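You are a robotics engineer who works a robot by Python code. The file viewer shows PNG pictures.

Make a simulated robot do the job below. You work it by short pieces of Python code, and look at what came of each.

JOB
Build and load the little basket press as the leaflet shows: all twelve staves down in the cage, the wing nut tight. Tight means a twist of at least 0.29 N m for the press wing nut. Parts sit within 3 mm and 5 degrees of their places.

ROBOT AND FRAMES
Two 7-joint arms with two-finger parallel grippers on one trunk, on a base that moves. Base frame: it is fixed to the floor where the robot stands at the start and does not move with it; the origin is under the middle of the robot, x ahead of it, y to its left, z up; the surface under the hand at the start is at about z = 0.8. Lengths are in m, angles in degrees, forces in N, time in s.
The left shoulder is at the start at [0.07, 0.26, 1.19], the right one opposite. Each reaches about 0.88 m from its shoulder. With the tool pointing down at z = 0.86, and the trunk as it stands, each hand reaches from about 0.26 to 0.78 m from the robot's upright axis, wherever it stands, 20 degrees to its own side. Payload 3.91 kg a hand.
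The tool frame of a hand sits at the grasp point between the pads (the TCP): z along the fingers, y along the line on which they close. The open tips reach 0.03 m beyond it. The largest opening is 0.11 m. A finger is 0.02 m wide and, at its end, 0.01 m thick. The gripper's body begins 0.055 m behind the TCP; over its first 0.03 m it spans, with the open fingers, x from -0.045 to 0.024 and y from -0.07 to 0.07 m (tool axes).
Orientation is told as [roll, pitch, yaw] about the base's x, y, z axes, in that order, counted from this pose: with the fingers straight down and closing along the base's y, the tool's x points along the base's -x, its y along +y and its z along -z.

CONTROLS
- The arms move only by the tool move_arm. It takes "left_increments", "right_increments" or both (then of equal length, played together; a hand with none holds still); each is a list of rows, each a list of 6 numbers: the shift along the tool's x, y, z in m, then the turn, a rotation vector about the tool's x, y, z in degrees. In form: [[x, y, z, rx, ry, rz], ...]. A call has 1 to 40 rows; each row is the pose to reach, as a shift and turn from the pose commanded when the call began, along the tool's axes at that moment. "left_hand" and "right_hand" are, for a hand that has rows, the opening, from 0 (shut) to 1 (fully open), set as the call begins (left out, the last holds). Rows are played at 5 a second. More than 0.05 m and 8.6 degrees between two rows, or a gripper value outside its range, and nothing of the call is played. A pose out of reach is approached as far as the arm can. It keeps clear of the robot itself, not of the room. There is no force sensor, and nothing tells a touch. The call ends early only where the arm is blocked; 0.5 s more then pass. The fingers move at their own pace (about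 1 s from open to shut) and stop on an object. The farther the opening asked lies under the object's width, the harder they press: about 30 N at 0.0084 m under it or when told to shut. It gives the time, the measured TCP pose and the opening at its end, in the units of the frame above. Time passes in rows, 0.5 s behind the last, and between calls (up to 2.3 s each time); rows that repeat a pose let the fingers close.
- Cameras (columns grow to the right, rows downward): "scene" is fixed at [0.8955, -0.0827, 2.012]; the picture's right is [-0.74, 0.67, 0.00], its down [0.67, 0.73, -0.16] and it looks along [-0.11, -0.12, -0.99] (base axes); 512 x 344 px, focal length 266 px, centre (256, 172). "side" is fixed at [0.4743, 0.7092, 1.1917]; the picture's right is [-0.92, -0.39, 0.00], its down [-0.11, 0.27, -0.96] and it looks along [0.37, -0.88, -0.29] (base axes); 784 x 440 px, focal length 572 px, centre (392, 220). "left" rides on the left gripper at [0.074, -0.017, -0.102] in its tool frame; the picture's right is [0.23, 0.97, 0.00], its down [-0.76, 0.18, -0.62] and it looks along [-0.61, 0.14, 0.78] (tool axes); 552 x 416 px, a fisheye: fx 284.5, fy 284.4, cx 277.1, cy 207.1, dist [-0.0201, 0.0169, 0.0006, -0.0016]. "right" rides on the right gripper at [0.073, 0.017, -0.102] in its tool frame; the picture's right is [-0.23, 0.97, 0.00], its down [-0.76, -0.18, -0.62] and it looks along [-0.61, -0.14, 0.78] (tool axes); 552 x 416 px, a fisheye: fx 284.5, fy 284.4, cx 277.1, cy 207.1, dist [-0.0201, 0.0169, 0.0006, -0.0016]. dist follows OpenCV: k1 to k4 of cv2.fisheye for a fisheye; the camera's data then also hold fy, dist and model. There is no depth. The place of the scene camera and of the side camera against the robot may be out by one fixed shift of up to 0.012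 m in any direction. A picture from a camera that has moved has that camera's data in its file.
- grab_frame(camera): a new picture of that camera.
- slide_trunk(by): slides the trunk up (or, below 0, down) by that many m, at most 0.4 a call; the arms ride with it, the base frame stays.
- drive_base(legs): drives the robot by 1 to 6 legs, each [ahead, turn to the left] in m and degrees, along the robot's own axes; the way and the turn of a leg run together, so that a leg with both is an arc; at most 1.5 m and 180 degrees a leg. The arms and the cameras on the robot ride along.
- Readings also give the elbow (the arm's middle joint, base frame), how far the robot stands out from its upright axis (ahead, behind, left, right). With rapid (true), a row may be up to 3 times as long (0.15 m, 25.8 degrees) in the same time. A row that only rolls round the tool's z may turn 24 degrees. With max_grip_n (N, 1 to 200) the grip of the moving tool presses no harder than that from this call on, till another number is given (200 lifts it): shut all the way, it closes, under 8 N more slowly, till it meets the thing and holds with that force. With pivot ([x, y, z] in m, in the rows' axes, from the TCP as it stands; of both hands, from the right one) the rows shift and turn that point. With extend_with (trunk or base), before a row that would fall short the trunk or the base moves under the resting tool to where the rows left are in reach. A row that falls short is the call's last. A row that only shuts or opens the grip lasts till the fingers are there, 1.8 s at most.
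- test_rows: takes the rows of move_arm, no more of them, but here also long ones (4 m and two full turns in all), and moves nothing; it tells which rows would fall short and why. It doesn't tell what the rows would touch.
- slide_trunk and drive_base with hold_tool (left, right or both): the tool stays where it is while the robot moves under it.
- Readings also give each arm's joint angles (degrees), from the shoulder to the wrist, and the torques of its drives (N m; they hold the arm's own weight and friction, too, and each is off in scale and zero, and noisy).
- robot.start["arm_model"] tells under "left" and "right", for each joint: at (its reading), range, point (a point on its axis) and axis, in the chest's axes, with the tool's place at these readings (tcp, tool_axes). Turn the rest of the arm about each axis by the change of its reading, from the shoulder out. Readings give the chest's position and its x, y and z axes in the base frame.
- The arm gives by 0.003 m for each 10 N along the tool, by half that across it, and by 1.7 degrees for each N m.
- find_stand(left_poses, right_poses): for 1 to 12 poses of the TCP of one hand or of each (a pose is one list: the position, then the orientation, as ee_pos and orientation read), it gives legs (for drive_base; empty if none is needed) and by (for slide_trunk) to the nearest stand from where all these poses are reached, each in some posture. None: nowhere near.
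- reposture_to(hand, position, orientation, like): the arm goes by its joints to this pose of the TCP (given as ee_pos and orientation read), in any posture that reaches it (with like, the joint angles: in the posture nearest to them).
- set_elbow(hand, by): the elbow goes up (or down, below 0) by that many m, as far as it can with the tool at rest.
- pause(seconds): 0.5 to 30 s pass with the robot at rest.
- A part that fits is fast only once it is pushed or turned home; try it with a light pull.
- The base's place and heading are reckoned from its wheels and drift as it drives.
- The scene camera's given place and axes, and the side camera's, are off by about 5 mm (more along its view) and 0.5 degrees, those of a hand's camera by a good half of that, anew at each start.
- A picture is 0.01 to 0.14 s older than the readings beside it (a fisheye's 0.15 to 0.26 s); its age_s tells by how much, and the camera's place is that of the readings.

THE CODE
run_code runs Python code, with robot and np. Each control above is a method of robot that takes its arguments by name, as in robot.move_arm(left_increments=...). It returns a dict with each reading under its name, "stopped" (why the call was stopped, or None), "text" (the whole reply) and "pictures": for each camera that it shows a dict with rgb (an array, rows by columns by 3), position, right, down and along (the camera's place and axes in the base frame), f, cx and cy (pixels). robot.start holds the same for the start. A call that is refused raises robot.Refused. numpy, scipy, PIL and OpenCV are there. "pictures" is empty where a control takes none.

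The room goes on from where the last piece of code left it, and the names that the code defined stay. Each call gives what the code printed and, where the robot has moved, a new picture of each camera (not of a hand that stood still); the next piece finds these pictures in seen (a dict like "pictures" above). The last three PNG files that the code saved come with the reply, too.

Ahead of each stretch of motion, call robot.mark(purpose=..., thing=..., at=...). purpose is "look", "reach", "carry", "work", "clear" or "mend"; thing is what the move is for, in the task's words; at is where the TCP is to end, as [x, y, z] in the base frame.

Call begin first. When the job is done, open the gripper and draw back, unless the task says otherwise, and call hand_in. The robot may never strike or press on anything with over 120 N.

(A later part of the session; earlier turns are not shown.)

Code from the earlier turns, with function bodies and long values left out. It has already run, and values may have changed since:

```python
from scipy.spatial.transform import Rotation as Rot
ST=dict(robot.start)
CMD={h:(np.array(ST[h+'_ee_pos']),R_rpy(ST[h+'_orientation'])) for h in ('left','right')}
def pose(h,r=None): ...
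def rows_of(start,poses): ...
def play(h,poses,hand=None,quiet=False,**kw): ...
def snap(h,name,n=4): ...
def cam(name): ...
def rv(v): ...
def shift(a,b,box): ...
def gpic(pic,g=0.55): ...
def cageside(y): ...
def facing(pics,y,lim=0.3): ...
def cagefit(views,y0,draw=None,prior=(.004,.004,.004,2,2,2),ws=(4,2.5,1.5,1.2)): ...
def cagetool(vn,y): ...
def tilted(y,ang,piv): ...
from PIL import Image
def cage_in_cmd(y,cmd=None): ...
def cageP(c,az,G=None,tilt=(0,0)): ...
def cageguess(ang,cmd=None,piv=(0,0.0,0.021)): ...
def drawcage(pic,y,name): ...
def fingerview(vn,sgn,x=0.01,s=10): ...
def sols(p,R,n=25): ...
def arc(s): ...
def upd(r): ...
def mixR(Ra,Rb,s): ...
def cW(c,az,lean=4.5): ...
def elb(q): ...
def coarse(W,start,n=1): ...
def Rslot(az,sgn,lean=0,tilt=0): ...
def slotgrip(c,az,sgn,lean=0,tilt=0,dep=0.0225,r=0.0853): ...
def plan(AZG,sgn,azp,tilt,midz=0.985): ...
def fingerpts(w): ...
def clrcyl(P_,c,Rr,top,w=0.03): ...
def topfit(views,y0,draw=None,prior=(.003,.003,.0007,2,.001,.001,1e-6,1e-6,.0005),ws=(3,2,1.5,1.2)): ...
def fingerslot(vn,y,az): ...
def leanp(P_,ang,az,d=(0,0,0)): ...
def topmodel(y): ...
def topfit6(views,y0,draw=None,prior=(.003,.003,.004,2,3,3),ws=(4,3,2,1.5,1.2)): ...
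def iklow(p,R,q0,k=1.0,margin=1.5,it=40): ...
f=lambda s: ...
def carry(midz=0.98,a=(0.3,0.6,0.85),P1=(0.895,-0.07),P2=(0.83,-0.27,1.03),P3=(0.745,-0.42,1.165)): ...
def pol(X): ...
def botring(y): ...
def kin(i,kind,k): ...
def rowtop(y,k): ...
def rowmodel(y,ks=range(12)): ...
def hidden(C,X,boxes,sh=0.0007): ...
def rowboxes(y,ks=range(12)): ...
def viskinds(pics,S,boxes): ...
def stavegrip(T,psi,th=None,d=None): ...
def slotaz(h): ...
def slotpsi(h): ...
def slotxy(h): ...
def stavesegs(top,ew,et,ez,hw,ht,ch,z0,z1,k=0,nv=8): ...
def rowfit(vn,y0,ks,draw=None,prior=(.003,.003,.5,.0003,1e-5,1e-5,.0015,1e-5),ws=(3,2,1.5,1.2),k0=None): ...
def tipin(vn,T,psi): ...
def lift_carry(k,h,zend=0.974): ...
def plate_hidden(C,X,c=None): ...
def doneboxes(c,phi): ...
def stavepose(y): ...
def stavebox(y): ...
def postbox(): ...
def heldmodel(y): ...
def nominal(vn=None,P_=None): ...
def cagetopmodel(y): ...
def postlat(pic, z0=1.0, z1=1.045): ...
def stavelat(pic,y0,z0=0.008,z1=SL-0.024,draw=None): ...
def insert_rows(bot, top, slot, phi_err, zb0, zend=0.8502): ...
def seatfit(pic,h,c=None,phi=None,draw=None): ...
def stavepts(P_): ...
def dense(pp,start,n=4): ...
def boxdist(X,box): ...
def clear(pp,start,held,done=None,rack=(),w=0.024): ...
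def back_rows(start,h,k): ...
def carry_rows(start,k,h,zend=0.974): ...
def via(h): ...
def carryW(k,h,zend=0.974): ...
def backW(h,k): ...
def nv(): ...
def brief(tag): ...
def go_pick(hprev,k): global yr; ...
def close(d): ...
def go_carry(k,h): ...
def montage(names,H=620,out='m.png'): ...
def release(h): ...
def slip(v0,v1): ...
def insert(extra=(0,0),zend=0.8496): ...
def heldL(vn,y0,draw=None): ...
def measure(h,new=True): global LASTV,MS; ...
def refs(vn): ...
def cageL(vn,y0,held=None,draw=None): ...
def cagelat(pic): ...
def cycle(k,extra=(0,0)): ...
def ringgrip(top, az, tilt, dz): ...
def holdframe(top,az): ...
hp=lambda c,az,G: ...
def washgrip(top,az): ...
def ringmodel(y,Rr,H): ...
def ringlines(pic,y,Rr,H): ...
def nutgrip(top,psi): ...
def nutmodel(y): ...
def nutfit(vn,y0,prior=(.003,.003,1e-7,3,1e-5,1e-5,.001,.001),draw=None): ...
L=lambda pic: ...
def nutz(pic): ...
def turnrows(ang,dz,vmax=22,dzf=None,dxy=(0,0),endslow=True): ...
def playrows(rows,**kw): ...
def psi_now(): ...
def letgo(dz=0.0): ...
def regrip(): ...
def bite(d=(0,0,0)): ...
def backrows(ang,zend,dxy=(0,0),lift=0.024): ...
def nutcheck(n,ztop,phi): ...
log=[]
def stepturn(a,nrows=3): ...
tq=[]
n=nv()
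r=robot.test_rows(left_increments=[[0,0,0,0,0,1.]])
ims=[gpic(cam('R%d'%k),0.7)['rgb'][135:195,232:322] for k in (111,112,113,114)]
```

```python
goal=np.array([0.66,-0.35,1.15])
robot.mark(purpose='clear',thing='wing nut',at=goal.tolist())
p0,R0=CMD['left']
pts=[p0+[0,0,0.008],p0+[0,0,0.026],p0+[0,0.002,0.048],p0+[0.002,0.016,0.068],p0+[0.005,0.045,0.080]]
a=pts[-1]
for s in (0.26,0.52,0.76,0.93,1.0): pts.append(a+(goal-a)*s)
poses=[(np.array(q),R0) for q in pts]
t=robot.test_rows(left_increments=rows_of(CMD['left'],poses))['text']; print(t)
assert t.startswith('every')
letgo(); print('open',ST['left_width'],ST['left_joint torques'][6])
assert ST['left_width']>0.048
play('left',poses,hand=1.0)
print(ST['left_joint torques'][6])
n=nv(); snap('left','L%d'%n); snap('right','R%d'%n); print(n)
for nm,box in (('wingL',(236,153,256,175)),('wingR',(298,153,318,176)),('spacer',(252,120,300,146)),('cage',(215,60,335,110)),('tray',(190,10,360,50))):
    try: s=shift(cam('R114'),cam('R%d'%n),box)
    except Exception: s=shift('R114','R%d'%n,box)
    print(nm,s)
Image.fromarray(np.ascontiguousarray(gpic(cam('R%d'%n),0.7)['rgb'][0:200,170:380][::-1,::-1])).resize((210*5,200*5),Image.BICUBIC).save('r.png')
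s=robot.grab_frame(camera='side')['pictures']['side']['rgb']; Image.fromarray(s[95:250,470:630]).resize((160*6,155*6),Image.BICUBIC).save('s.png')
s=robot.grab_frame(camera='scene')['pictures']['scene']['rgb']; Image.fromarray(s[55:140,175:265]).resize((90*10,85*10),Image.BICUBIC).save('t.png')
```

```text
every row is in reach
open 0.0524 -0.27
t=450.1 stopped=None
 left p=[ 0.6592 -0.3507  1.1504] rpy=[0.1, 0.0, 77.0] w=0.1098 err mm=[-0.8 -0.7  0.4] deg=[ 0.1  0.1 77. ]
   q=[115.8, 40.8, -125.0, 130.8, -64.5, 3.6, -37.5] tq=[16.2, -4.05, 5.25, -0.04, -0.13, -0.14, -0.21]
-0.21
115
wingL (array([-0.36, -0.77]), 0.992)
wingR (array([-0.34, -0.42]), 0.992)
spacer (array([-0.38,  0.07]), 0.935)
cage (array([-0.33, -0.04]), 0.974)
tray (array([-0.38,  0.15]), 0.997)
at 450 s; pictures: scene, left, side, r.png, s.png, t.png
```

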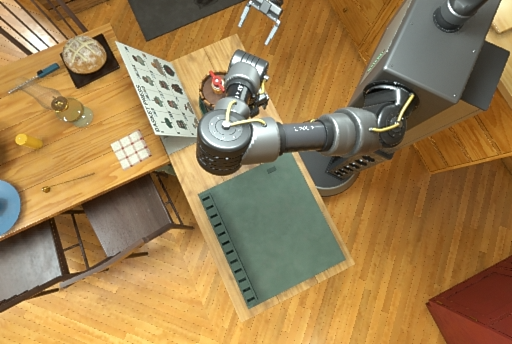

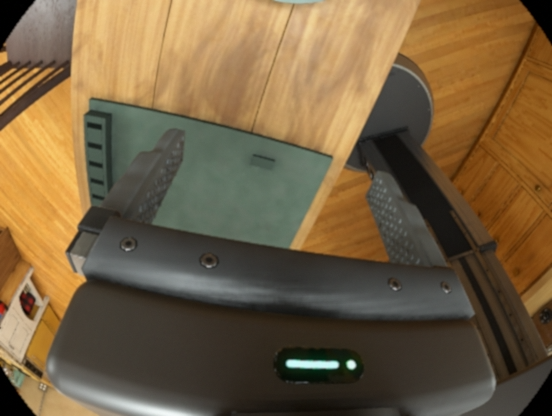

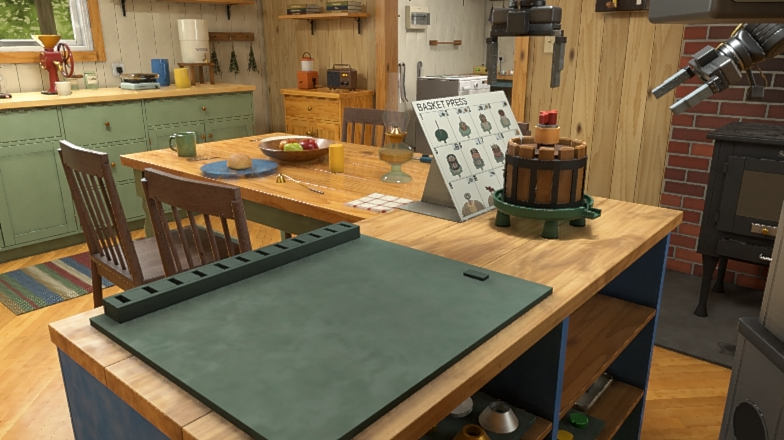

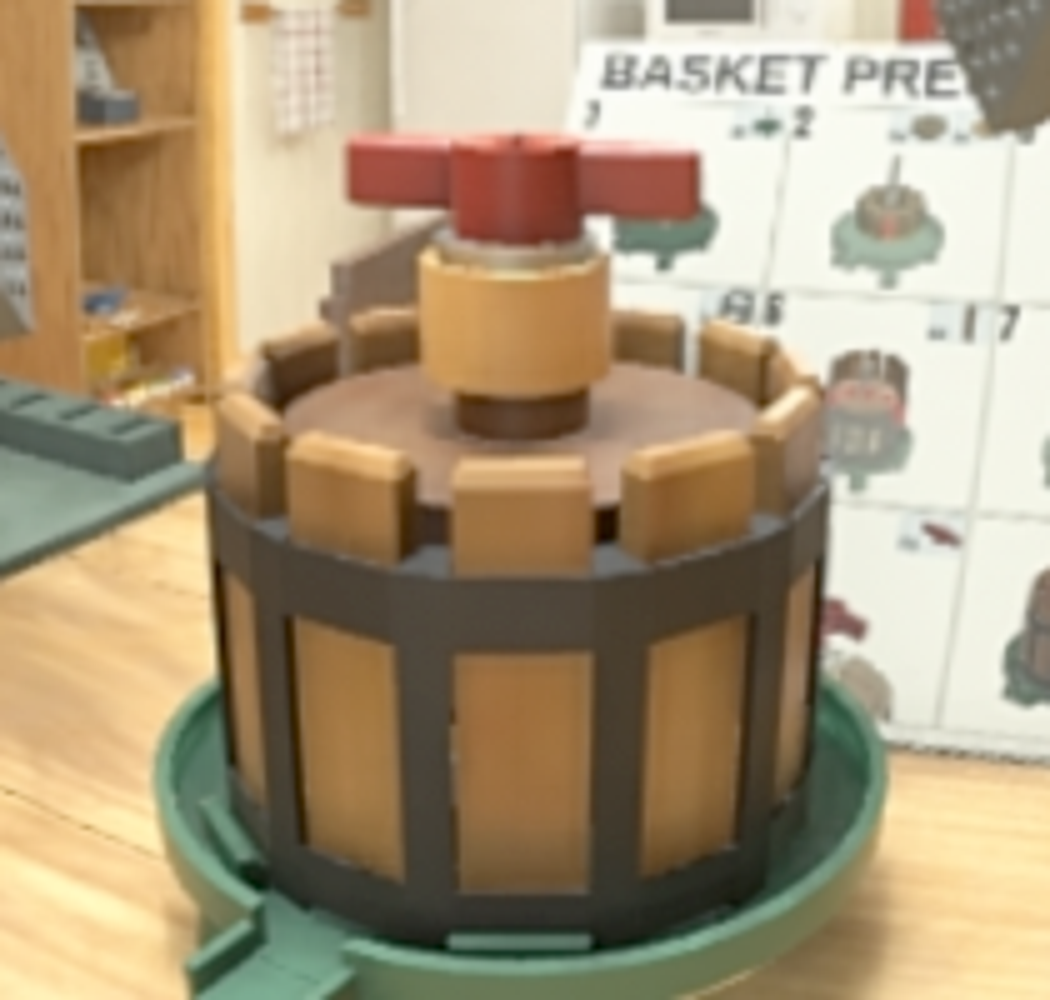

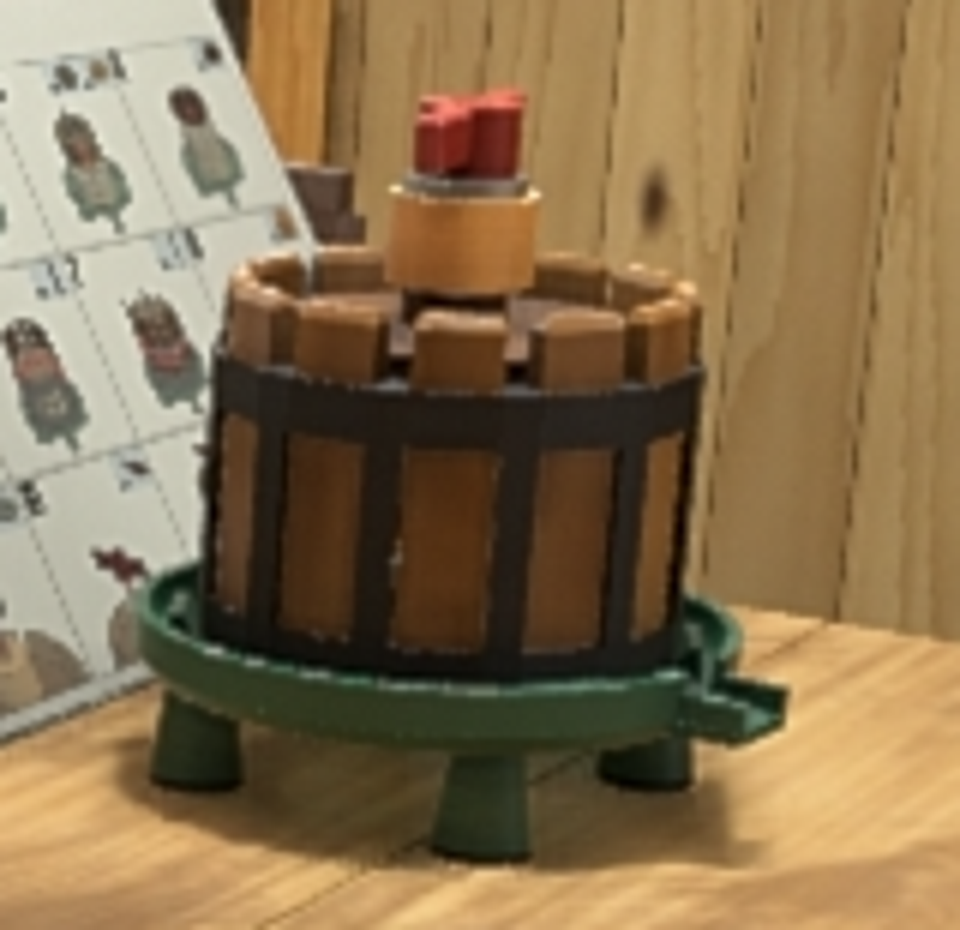

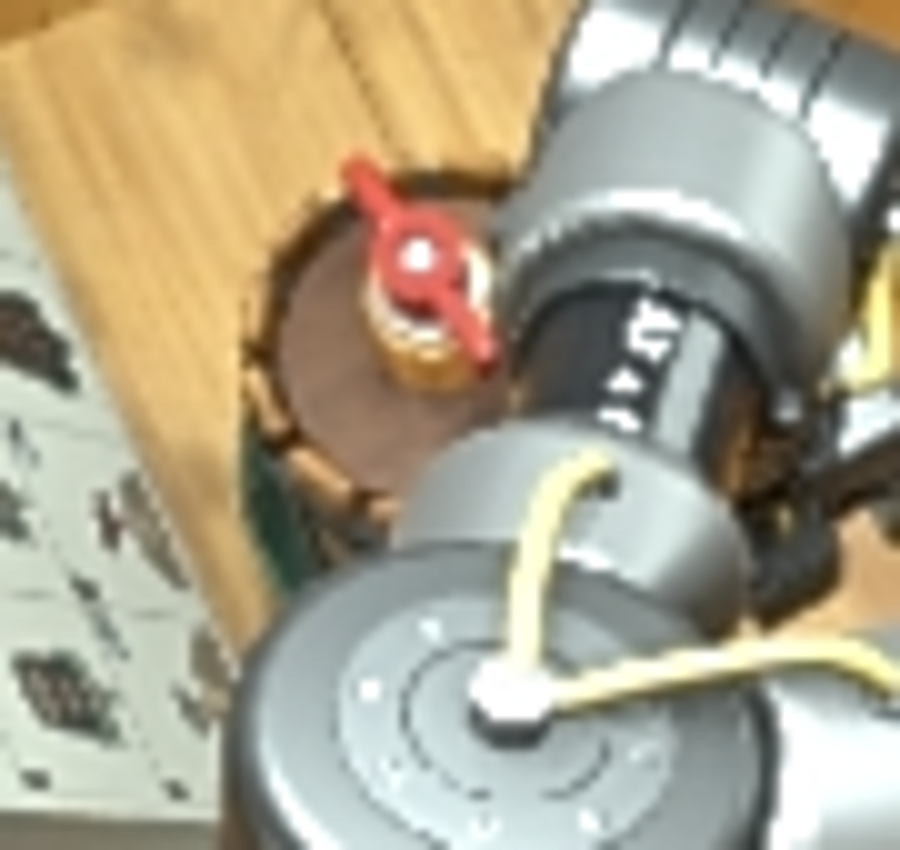

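```python
def avg(camn,k=6):
    return np.mean([robot.grab_frame(camera=camn)['pictures'][camn]['rgb'].astype(float) for _ in range(k)],0)
A=avg('right'); S=avg('side')
ims=[cam('R113')['rgb'],cam('R114')['rgb'],cam('R115')['rgb'],A]
def g(a): return (255*(np.clip(a,0,255)/255.)**0.7).astype(np.uint8)
ims=[np.ascontiguousarray(g(a)[130:185,232:322][::-1,::-1]) for a in ims]
Image.fromarray(np.vstack([np.hstack(ims[:2]),np.hstack(ims[2:])])).resize((90*2*9,55*2*9),Image.BICUBIC).save('cmp.png')
Image.fromarray(g(S)[105:150,525:570]).resize((900,900),Image.BICUBIC).save('s.png')
np.set_printoptions(linewidth=220)
for nm,a in (('112',cam('R112')['rgb']),('113',cam('R113')['rgb']),('114',cam('R114')['rgb']),('115',cam('R115')['rgb']),('avg',A)):
    a=a.astype(float)
    print(nm,'wingL G',a[153:175,244:250,1].mean(1).round().astype(int))
for nm,a in (('112',cam('R112')['rgb']),('113',cam('R113')['rgb']),('114',cam('R114')['rgb']),('115',cam('R115')['rgb']),('avg',A)):
    a=a.astype(float)
    print(nm,'wingR G',a[153:175,300:306,1].mean(1).round().astype(int))
for nm,a in (('112',cam('R112')['rgb']),('113',cam('R113')['rgb']),('114',cam('R114')['rgb']),('115',cam('R115')['rgb']),('avg',A)):
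    a=a.astype(float)
    print(nm,'centre G',a[122:158,268:284,1].mean(1).round().astype(int))
```

```text
112 wingL G [ 98 102 104 101  89  54  37  38  39  39  39  39  39  39  39  38  43  54  88 170 228 250]
113 wingL G [ 94  96  84  59  42  43  44  44  45  45  46  46  46  45  46  63  94 126 156 220 240 241]
114 wingL G [ 96  96  83  56  44  45  46  46  47  48  49  50  50  50  51  69 100 135 172 228 241 241]
115 wingL G [100 101  87  61  49  50  50  50  51  51  52  51  51  50  50  80 147 210 228 244 250 250]
avg wingL G [ 97  98  84  58  47  48  48  48  49  49  49  49  49  48  48  77 142 204 221 237 242 242]
112 wingR G [142 150 154 142 106  55  42  48  49  49  50  50  50  50  49  47  62 100 145 144 150 156]
113 wingR G [141 150 154 155 150 106  62  41  43  43  44  44  44  44  44  42  42  61  97 102 127 144]
114 wingR G [143 151 156 158 153  99  54  36  39  40  40  40  40  40  40  38  38  58  98 108 128 142]
115 wingR G [152 160 164 166 162  98  55  44  46  47  48  48  48  48  49  48  48  80 138 144 144 146]
avg wingR G [147 155 159 161 156  95  53  42  45  46  46  46  46  46  47  46  46  78 134 139 139 142]
112 centre G [100 101 100 101 101 101 102 103 104 107 106 108 108 108 108 108 109 109 108 107 106 108 122 122 107  91  93  99  81  50  24  20  26  47  69  78]
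113 centre G [ 92  93  92  91  93  94  95  96  97  97  98  99 100 100  99 100  99  99  99  99  98 100 119 118 100  83  84  91  74  46  24  21  26  41  55  58]
114 centre G [ 94  94  94  93  95  96  97  98  99  99 100 100 101 101 100 101 100 100 100 100  99 103 131 125 101  85  87  94  76  47  25  23  27  38  48  52]
115 centre G [101 102 102 101 103 104 105 107 108 109 110 110 110 111 110 110 110 110 110 109 108 117 168 156 123 115 120 133  98  52  31  33  35  36  37  38]
avg centre G [ 98  98  98  97 100 101 102 104 105 105 106 106 107 107 107 107 106 106 106 105 104 113 163 152 119 111 116 129  95  50  30  31  33  34  35  36]
at 450 s; pictures: cmp.png, s.png
```

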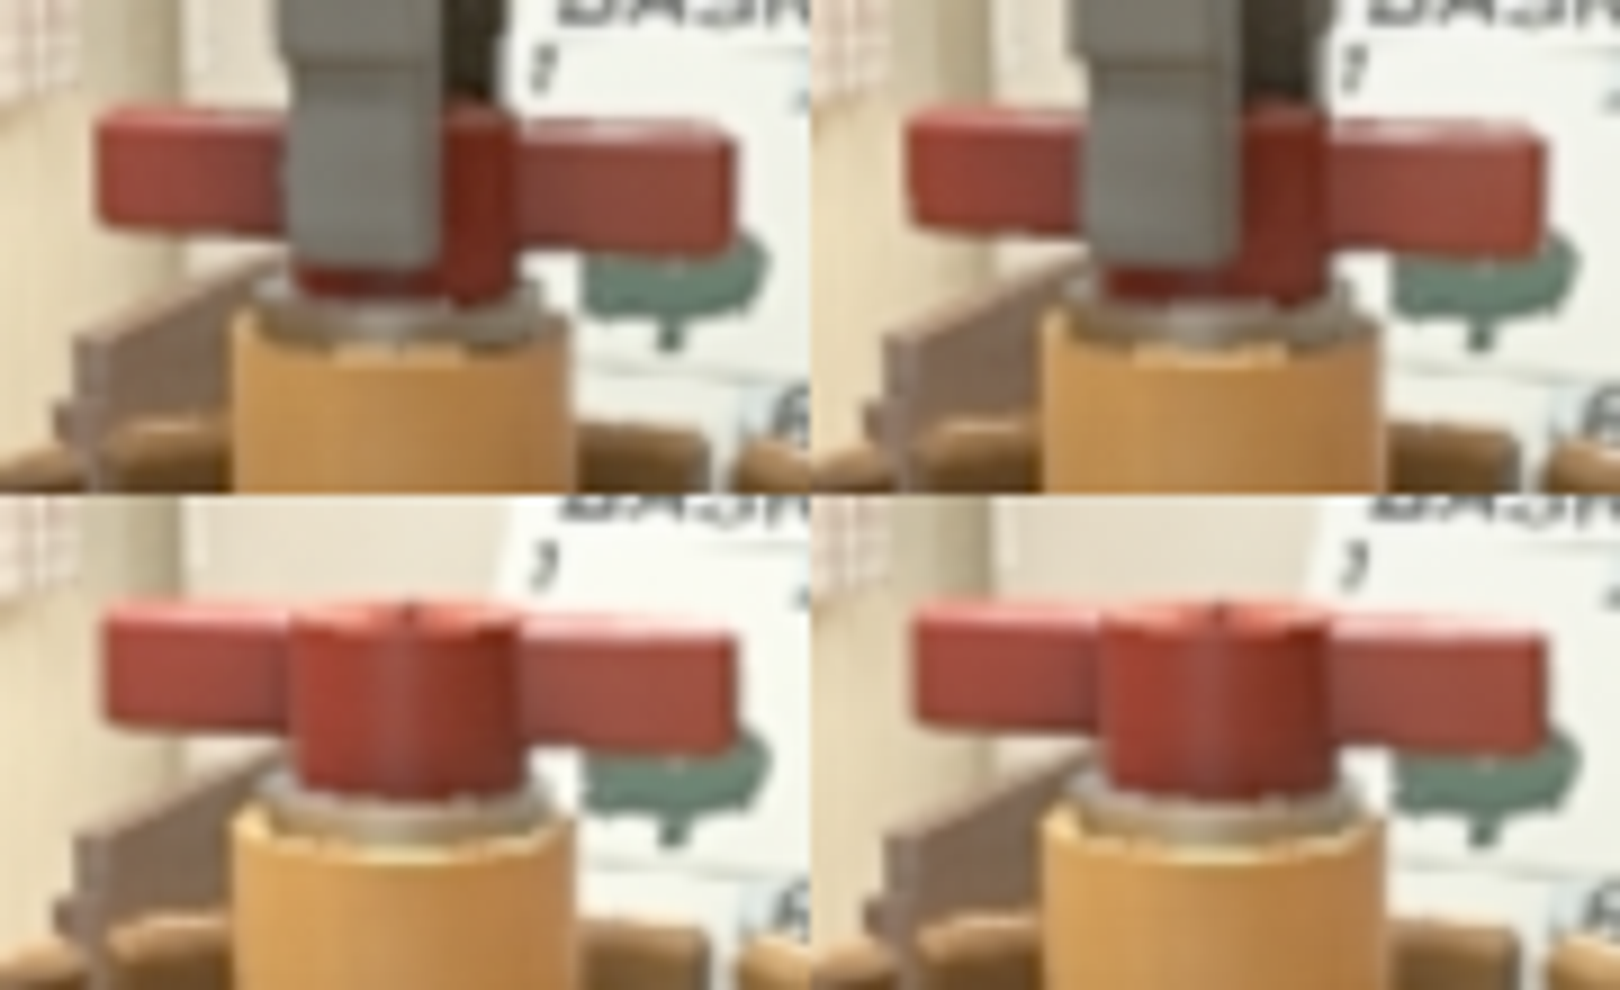

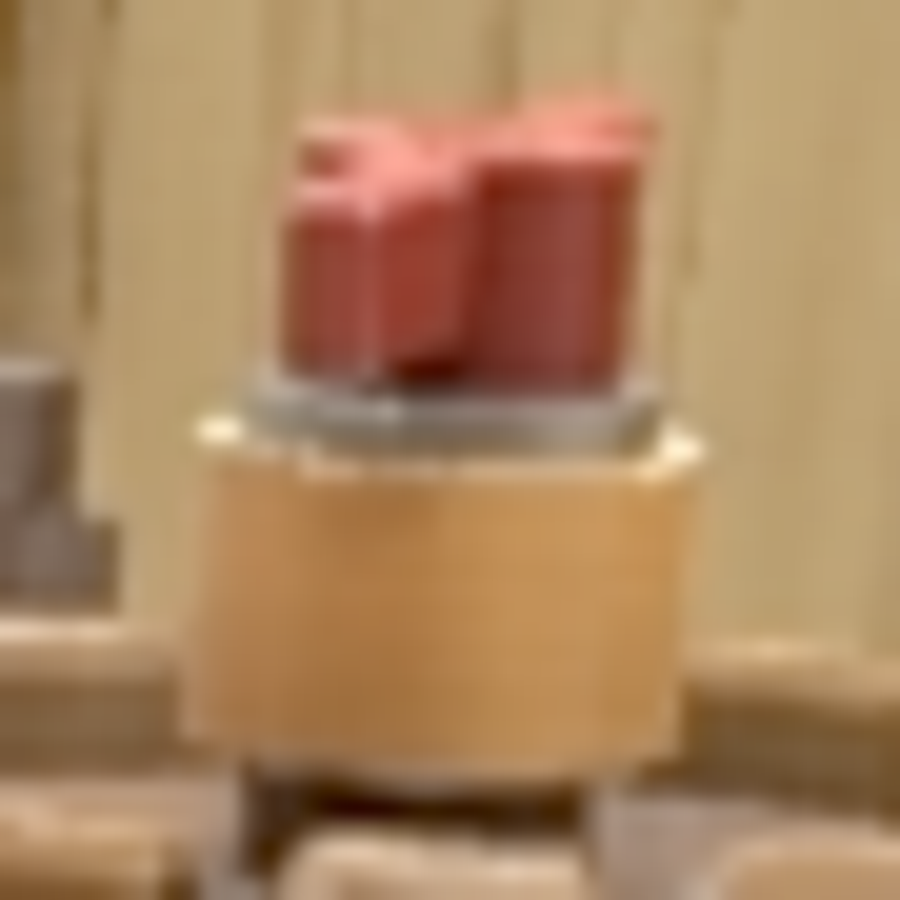

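```python
s0=robot.start['pictures']['scene']['rgb']; s1=robot.grab_frame(camera='scene')['pictures']['scene']['rgb']
d0=robot.start['pictures']['side']['rgb']; d1=robot.grab_frame(camera='side')['pictures']['side']['rgb']
Image.fromarray(np.hstack([s0,s1])).resize((1792,602),Image.BICUBIC).save('a.png')
Image.fromarray(np.hstack([d0,d1])).save('b.png')
print(ST['left_width'],ST['right_width'],ST['left_ee_pos'],ST['right_ee_pos'])
```

```text
0.1098 0.1098 [0.6592, -0.3507, 1.1504] [0.3937, -0.593, 1.0952]
at 450 s; pictures: a.png, b.png
```

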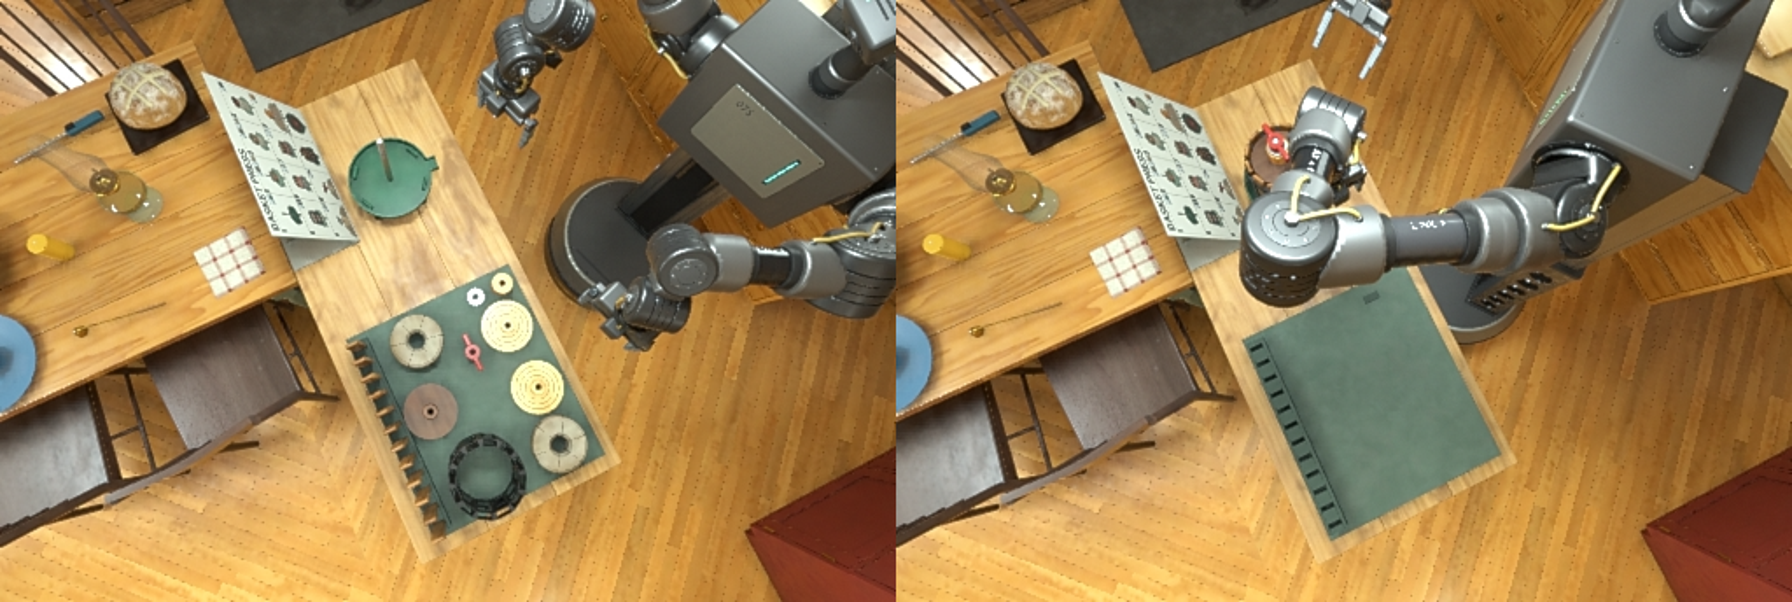

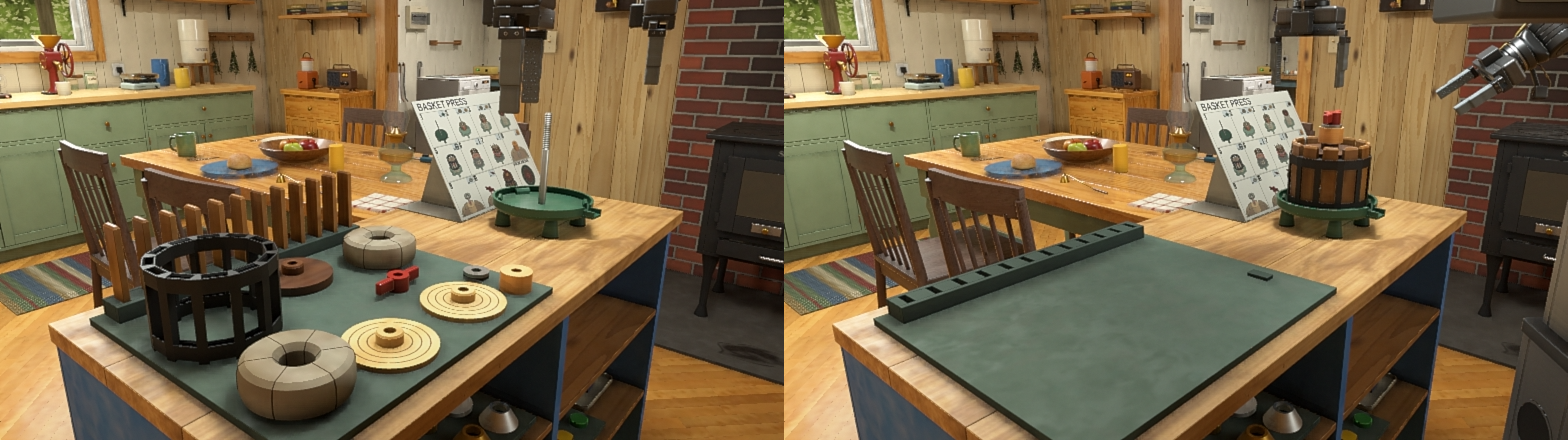

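Request:
hand_in()

```text
Handed in.
```

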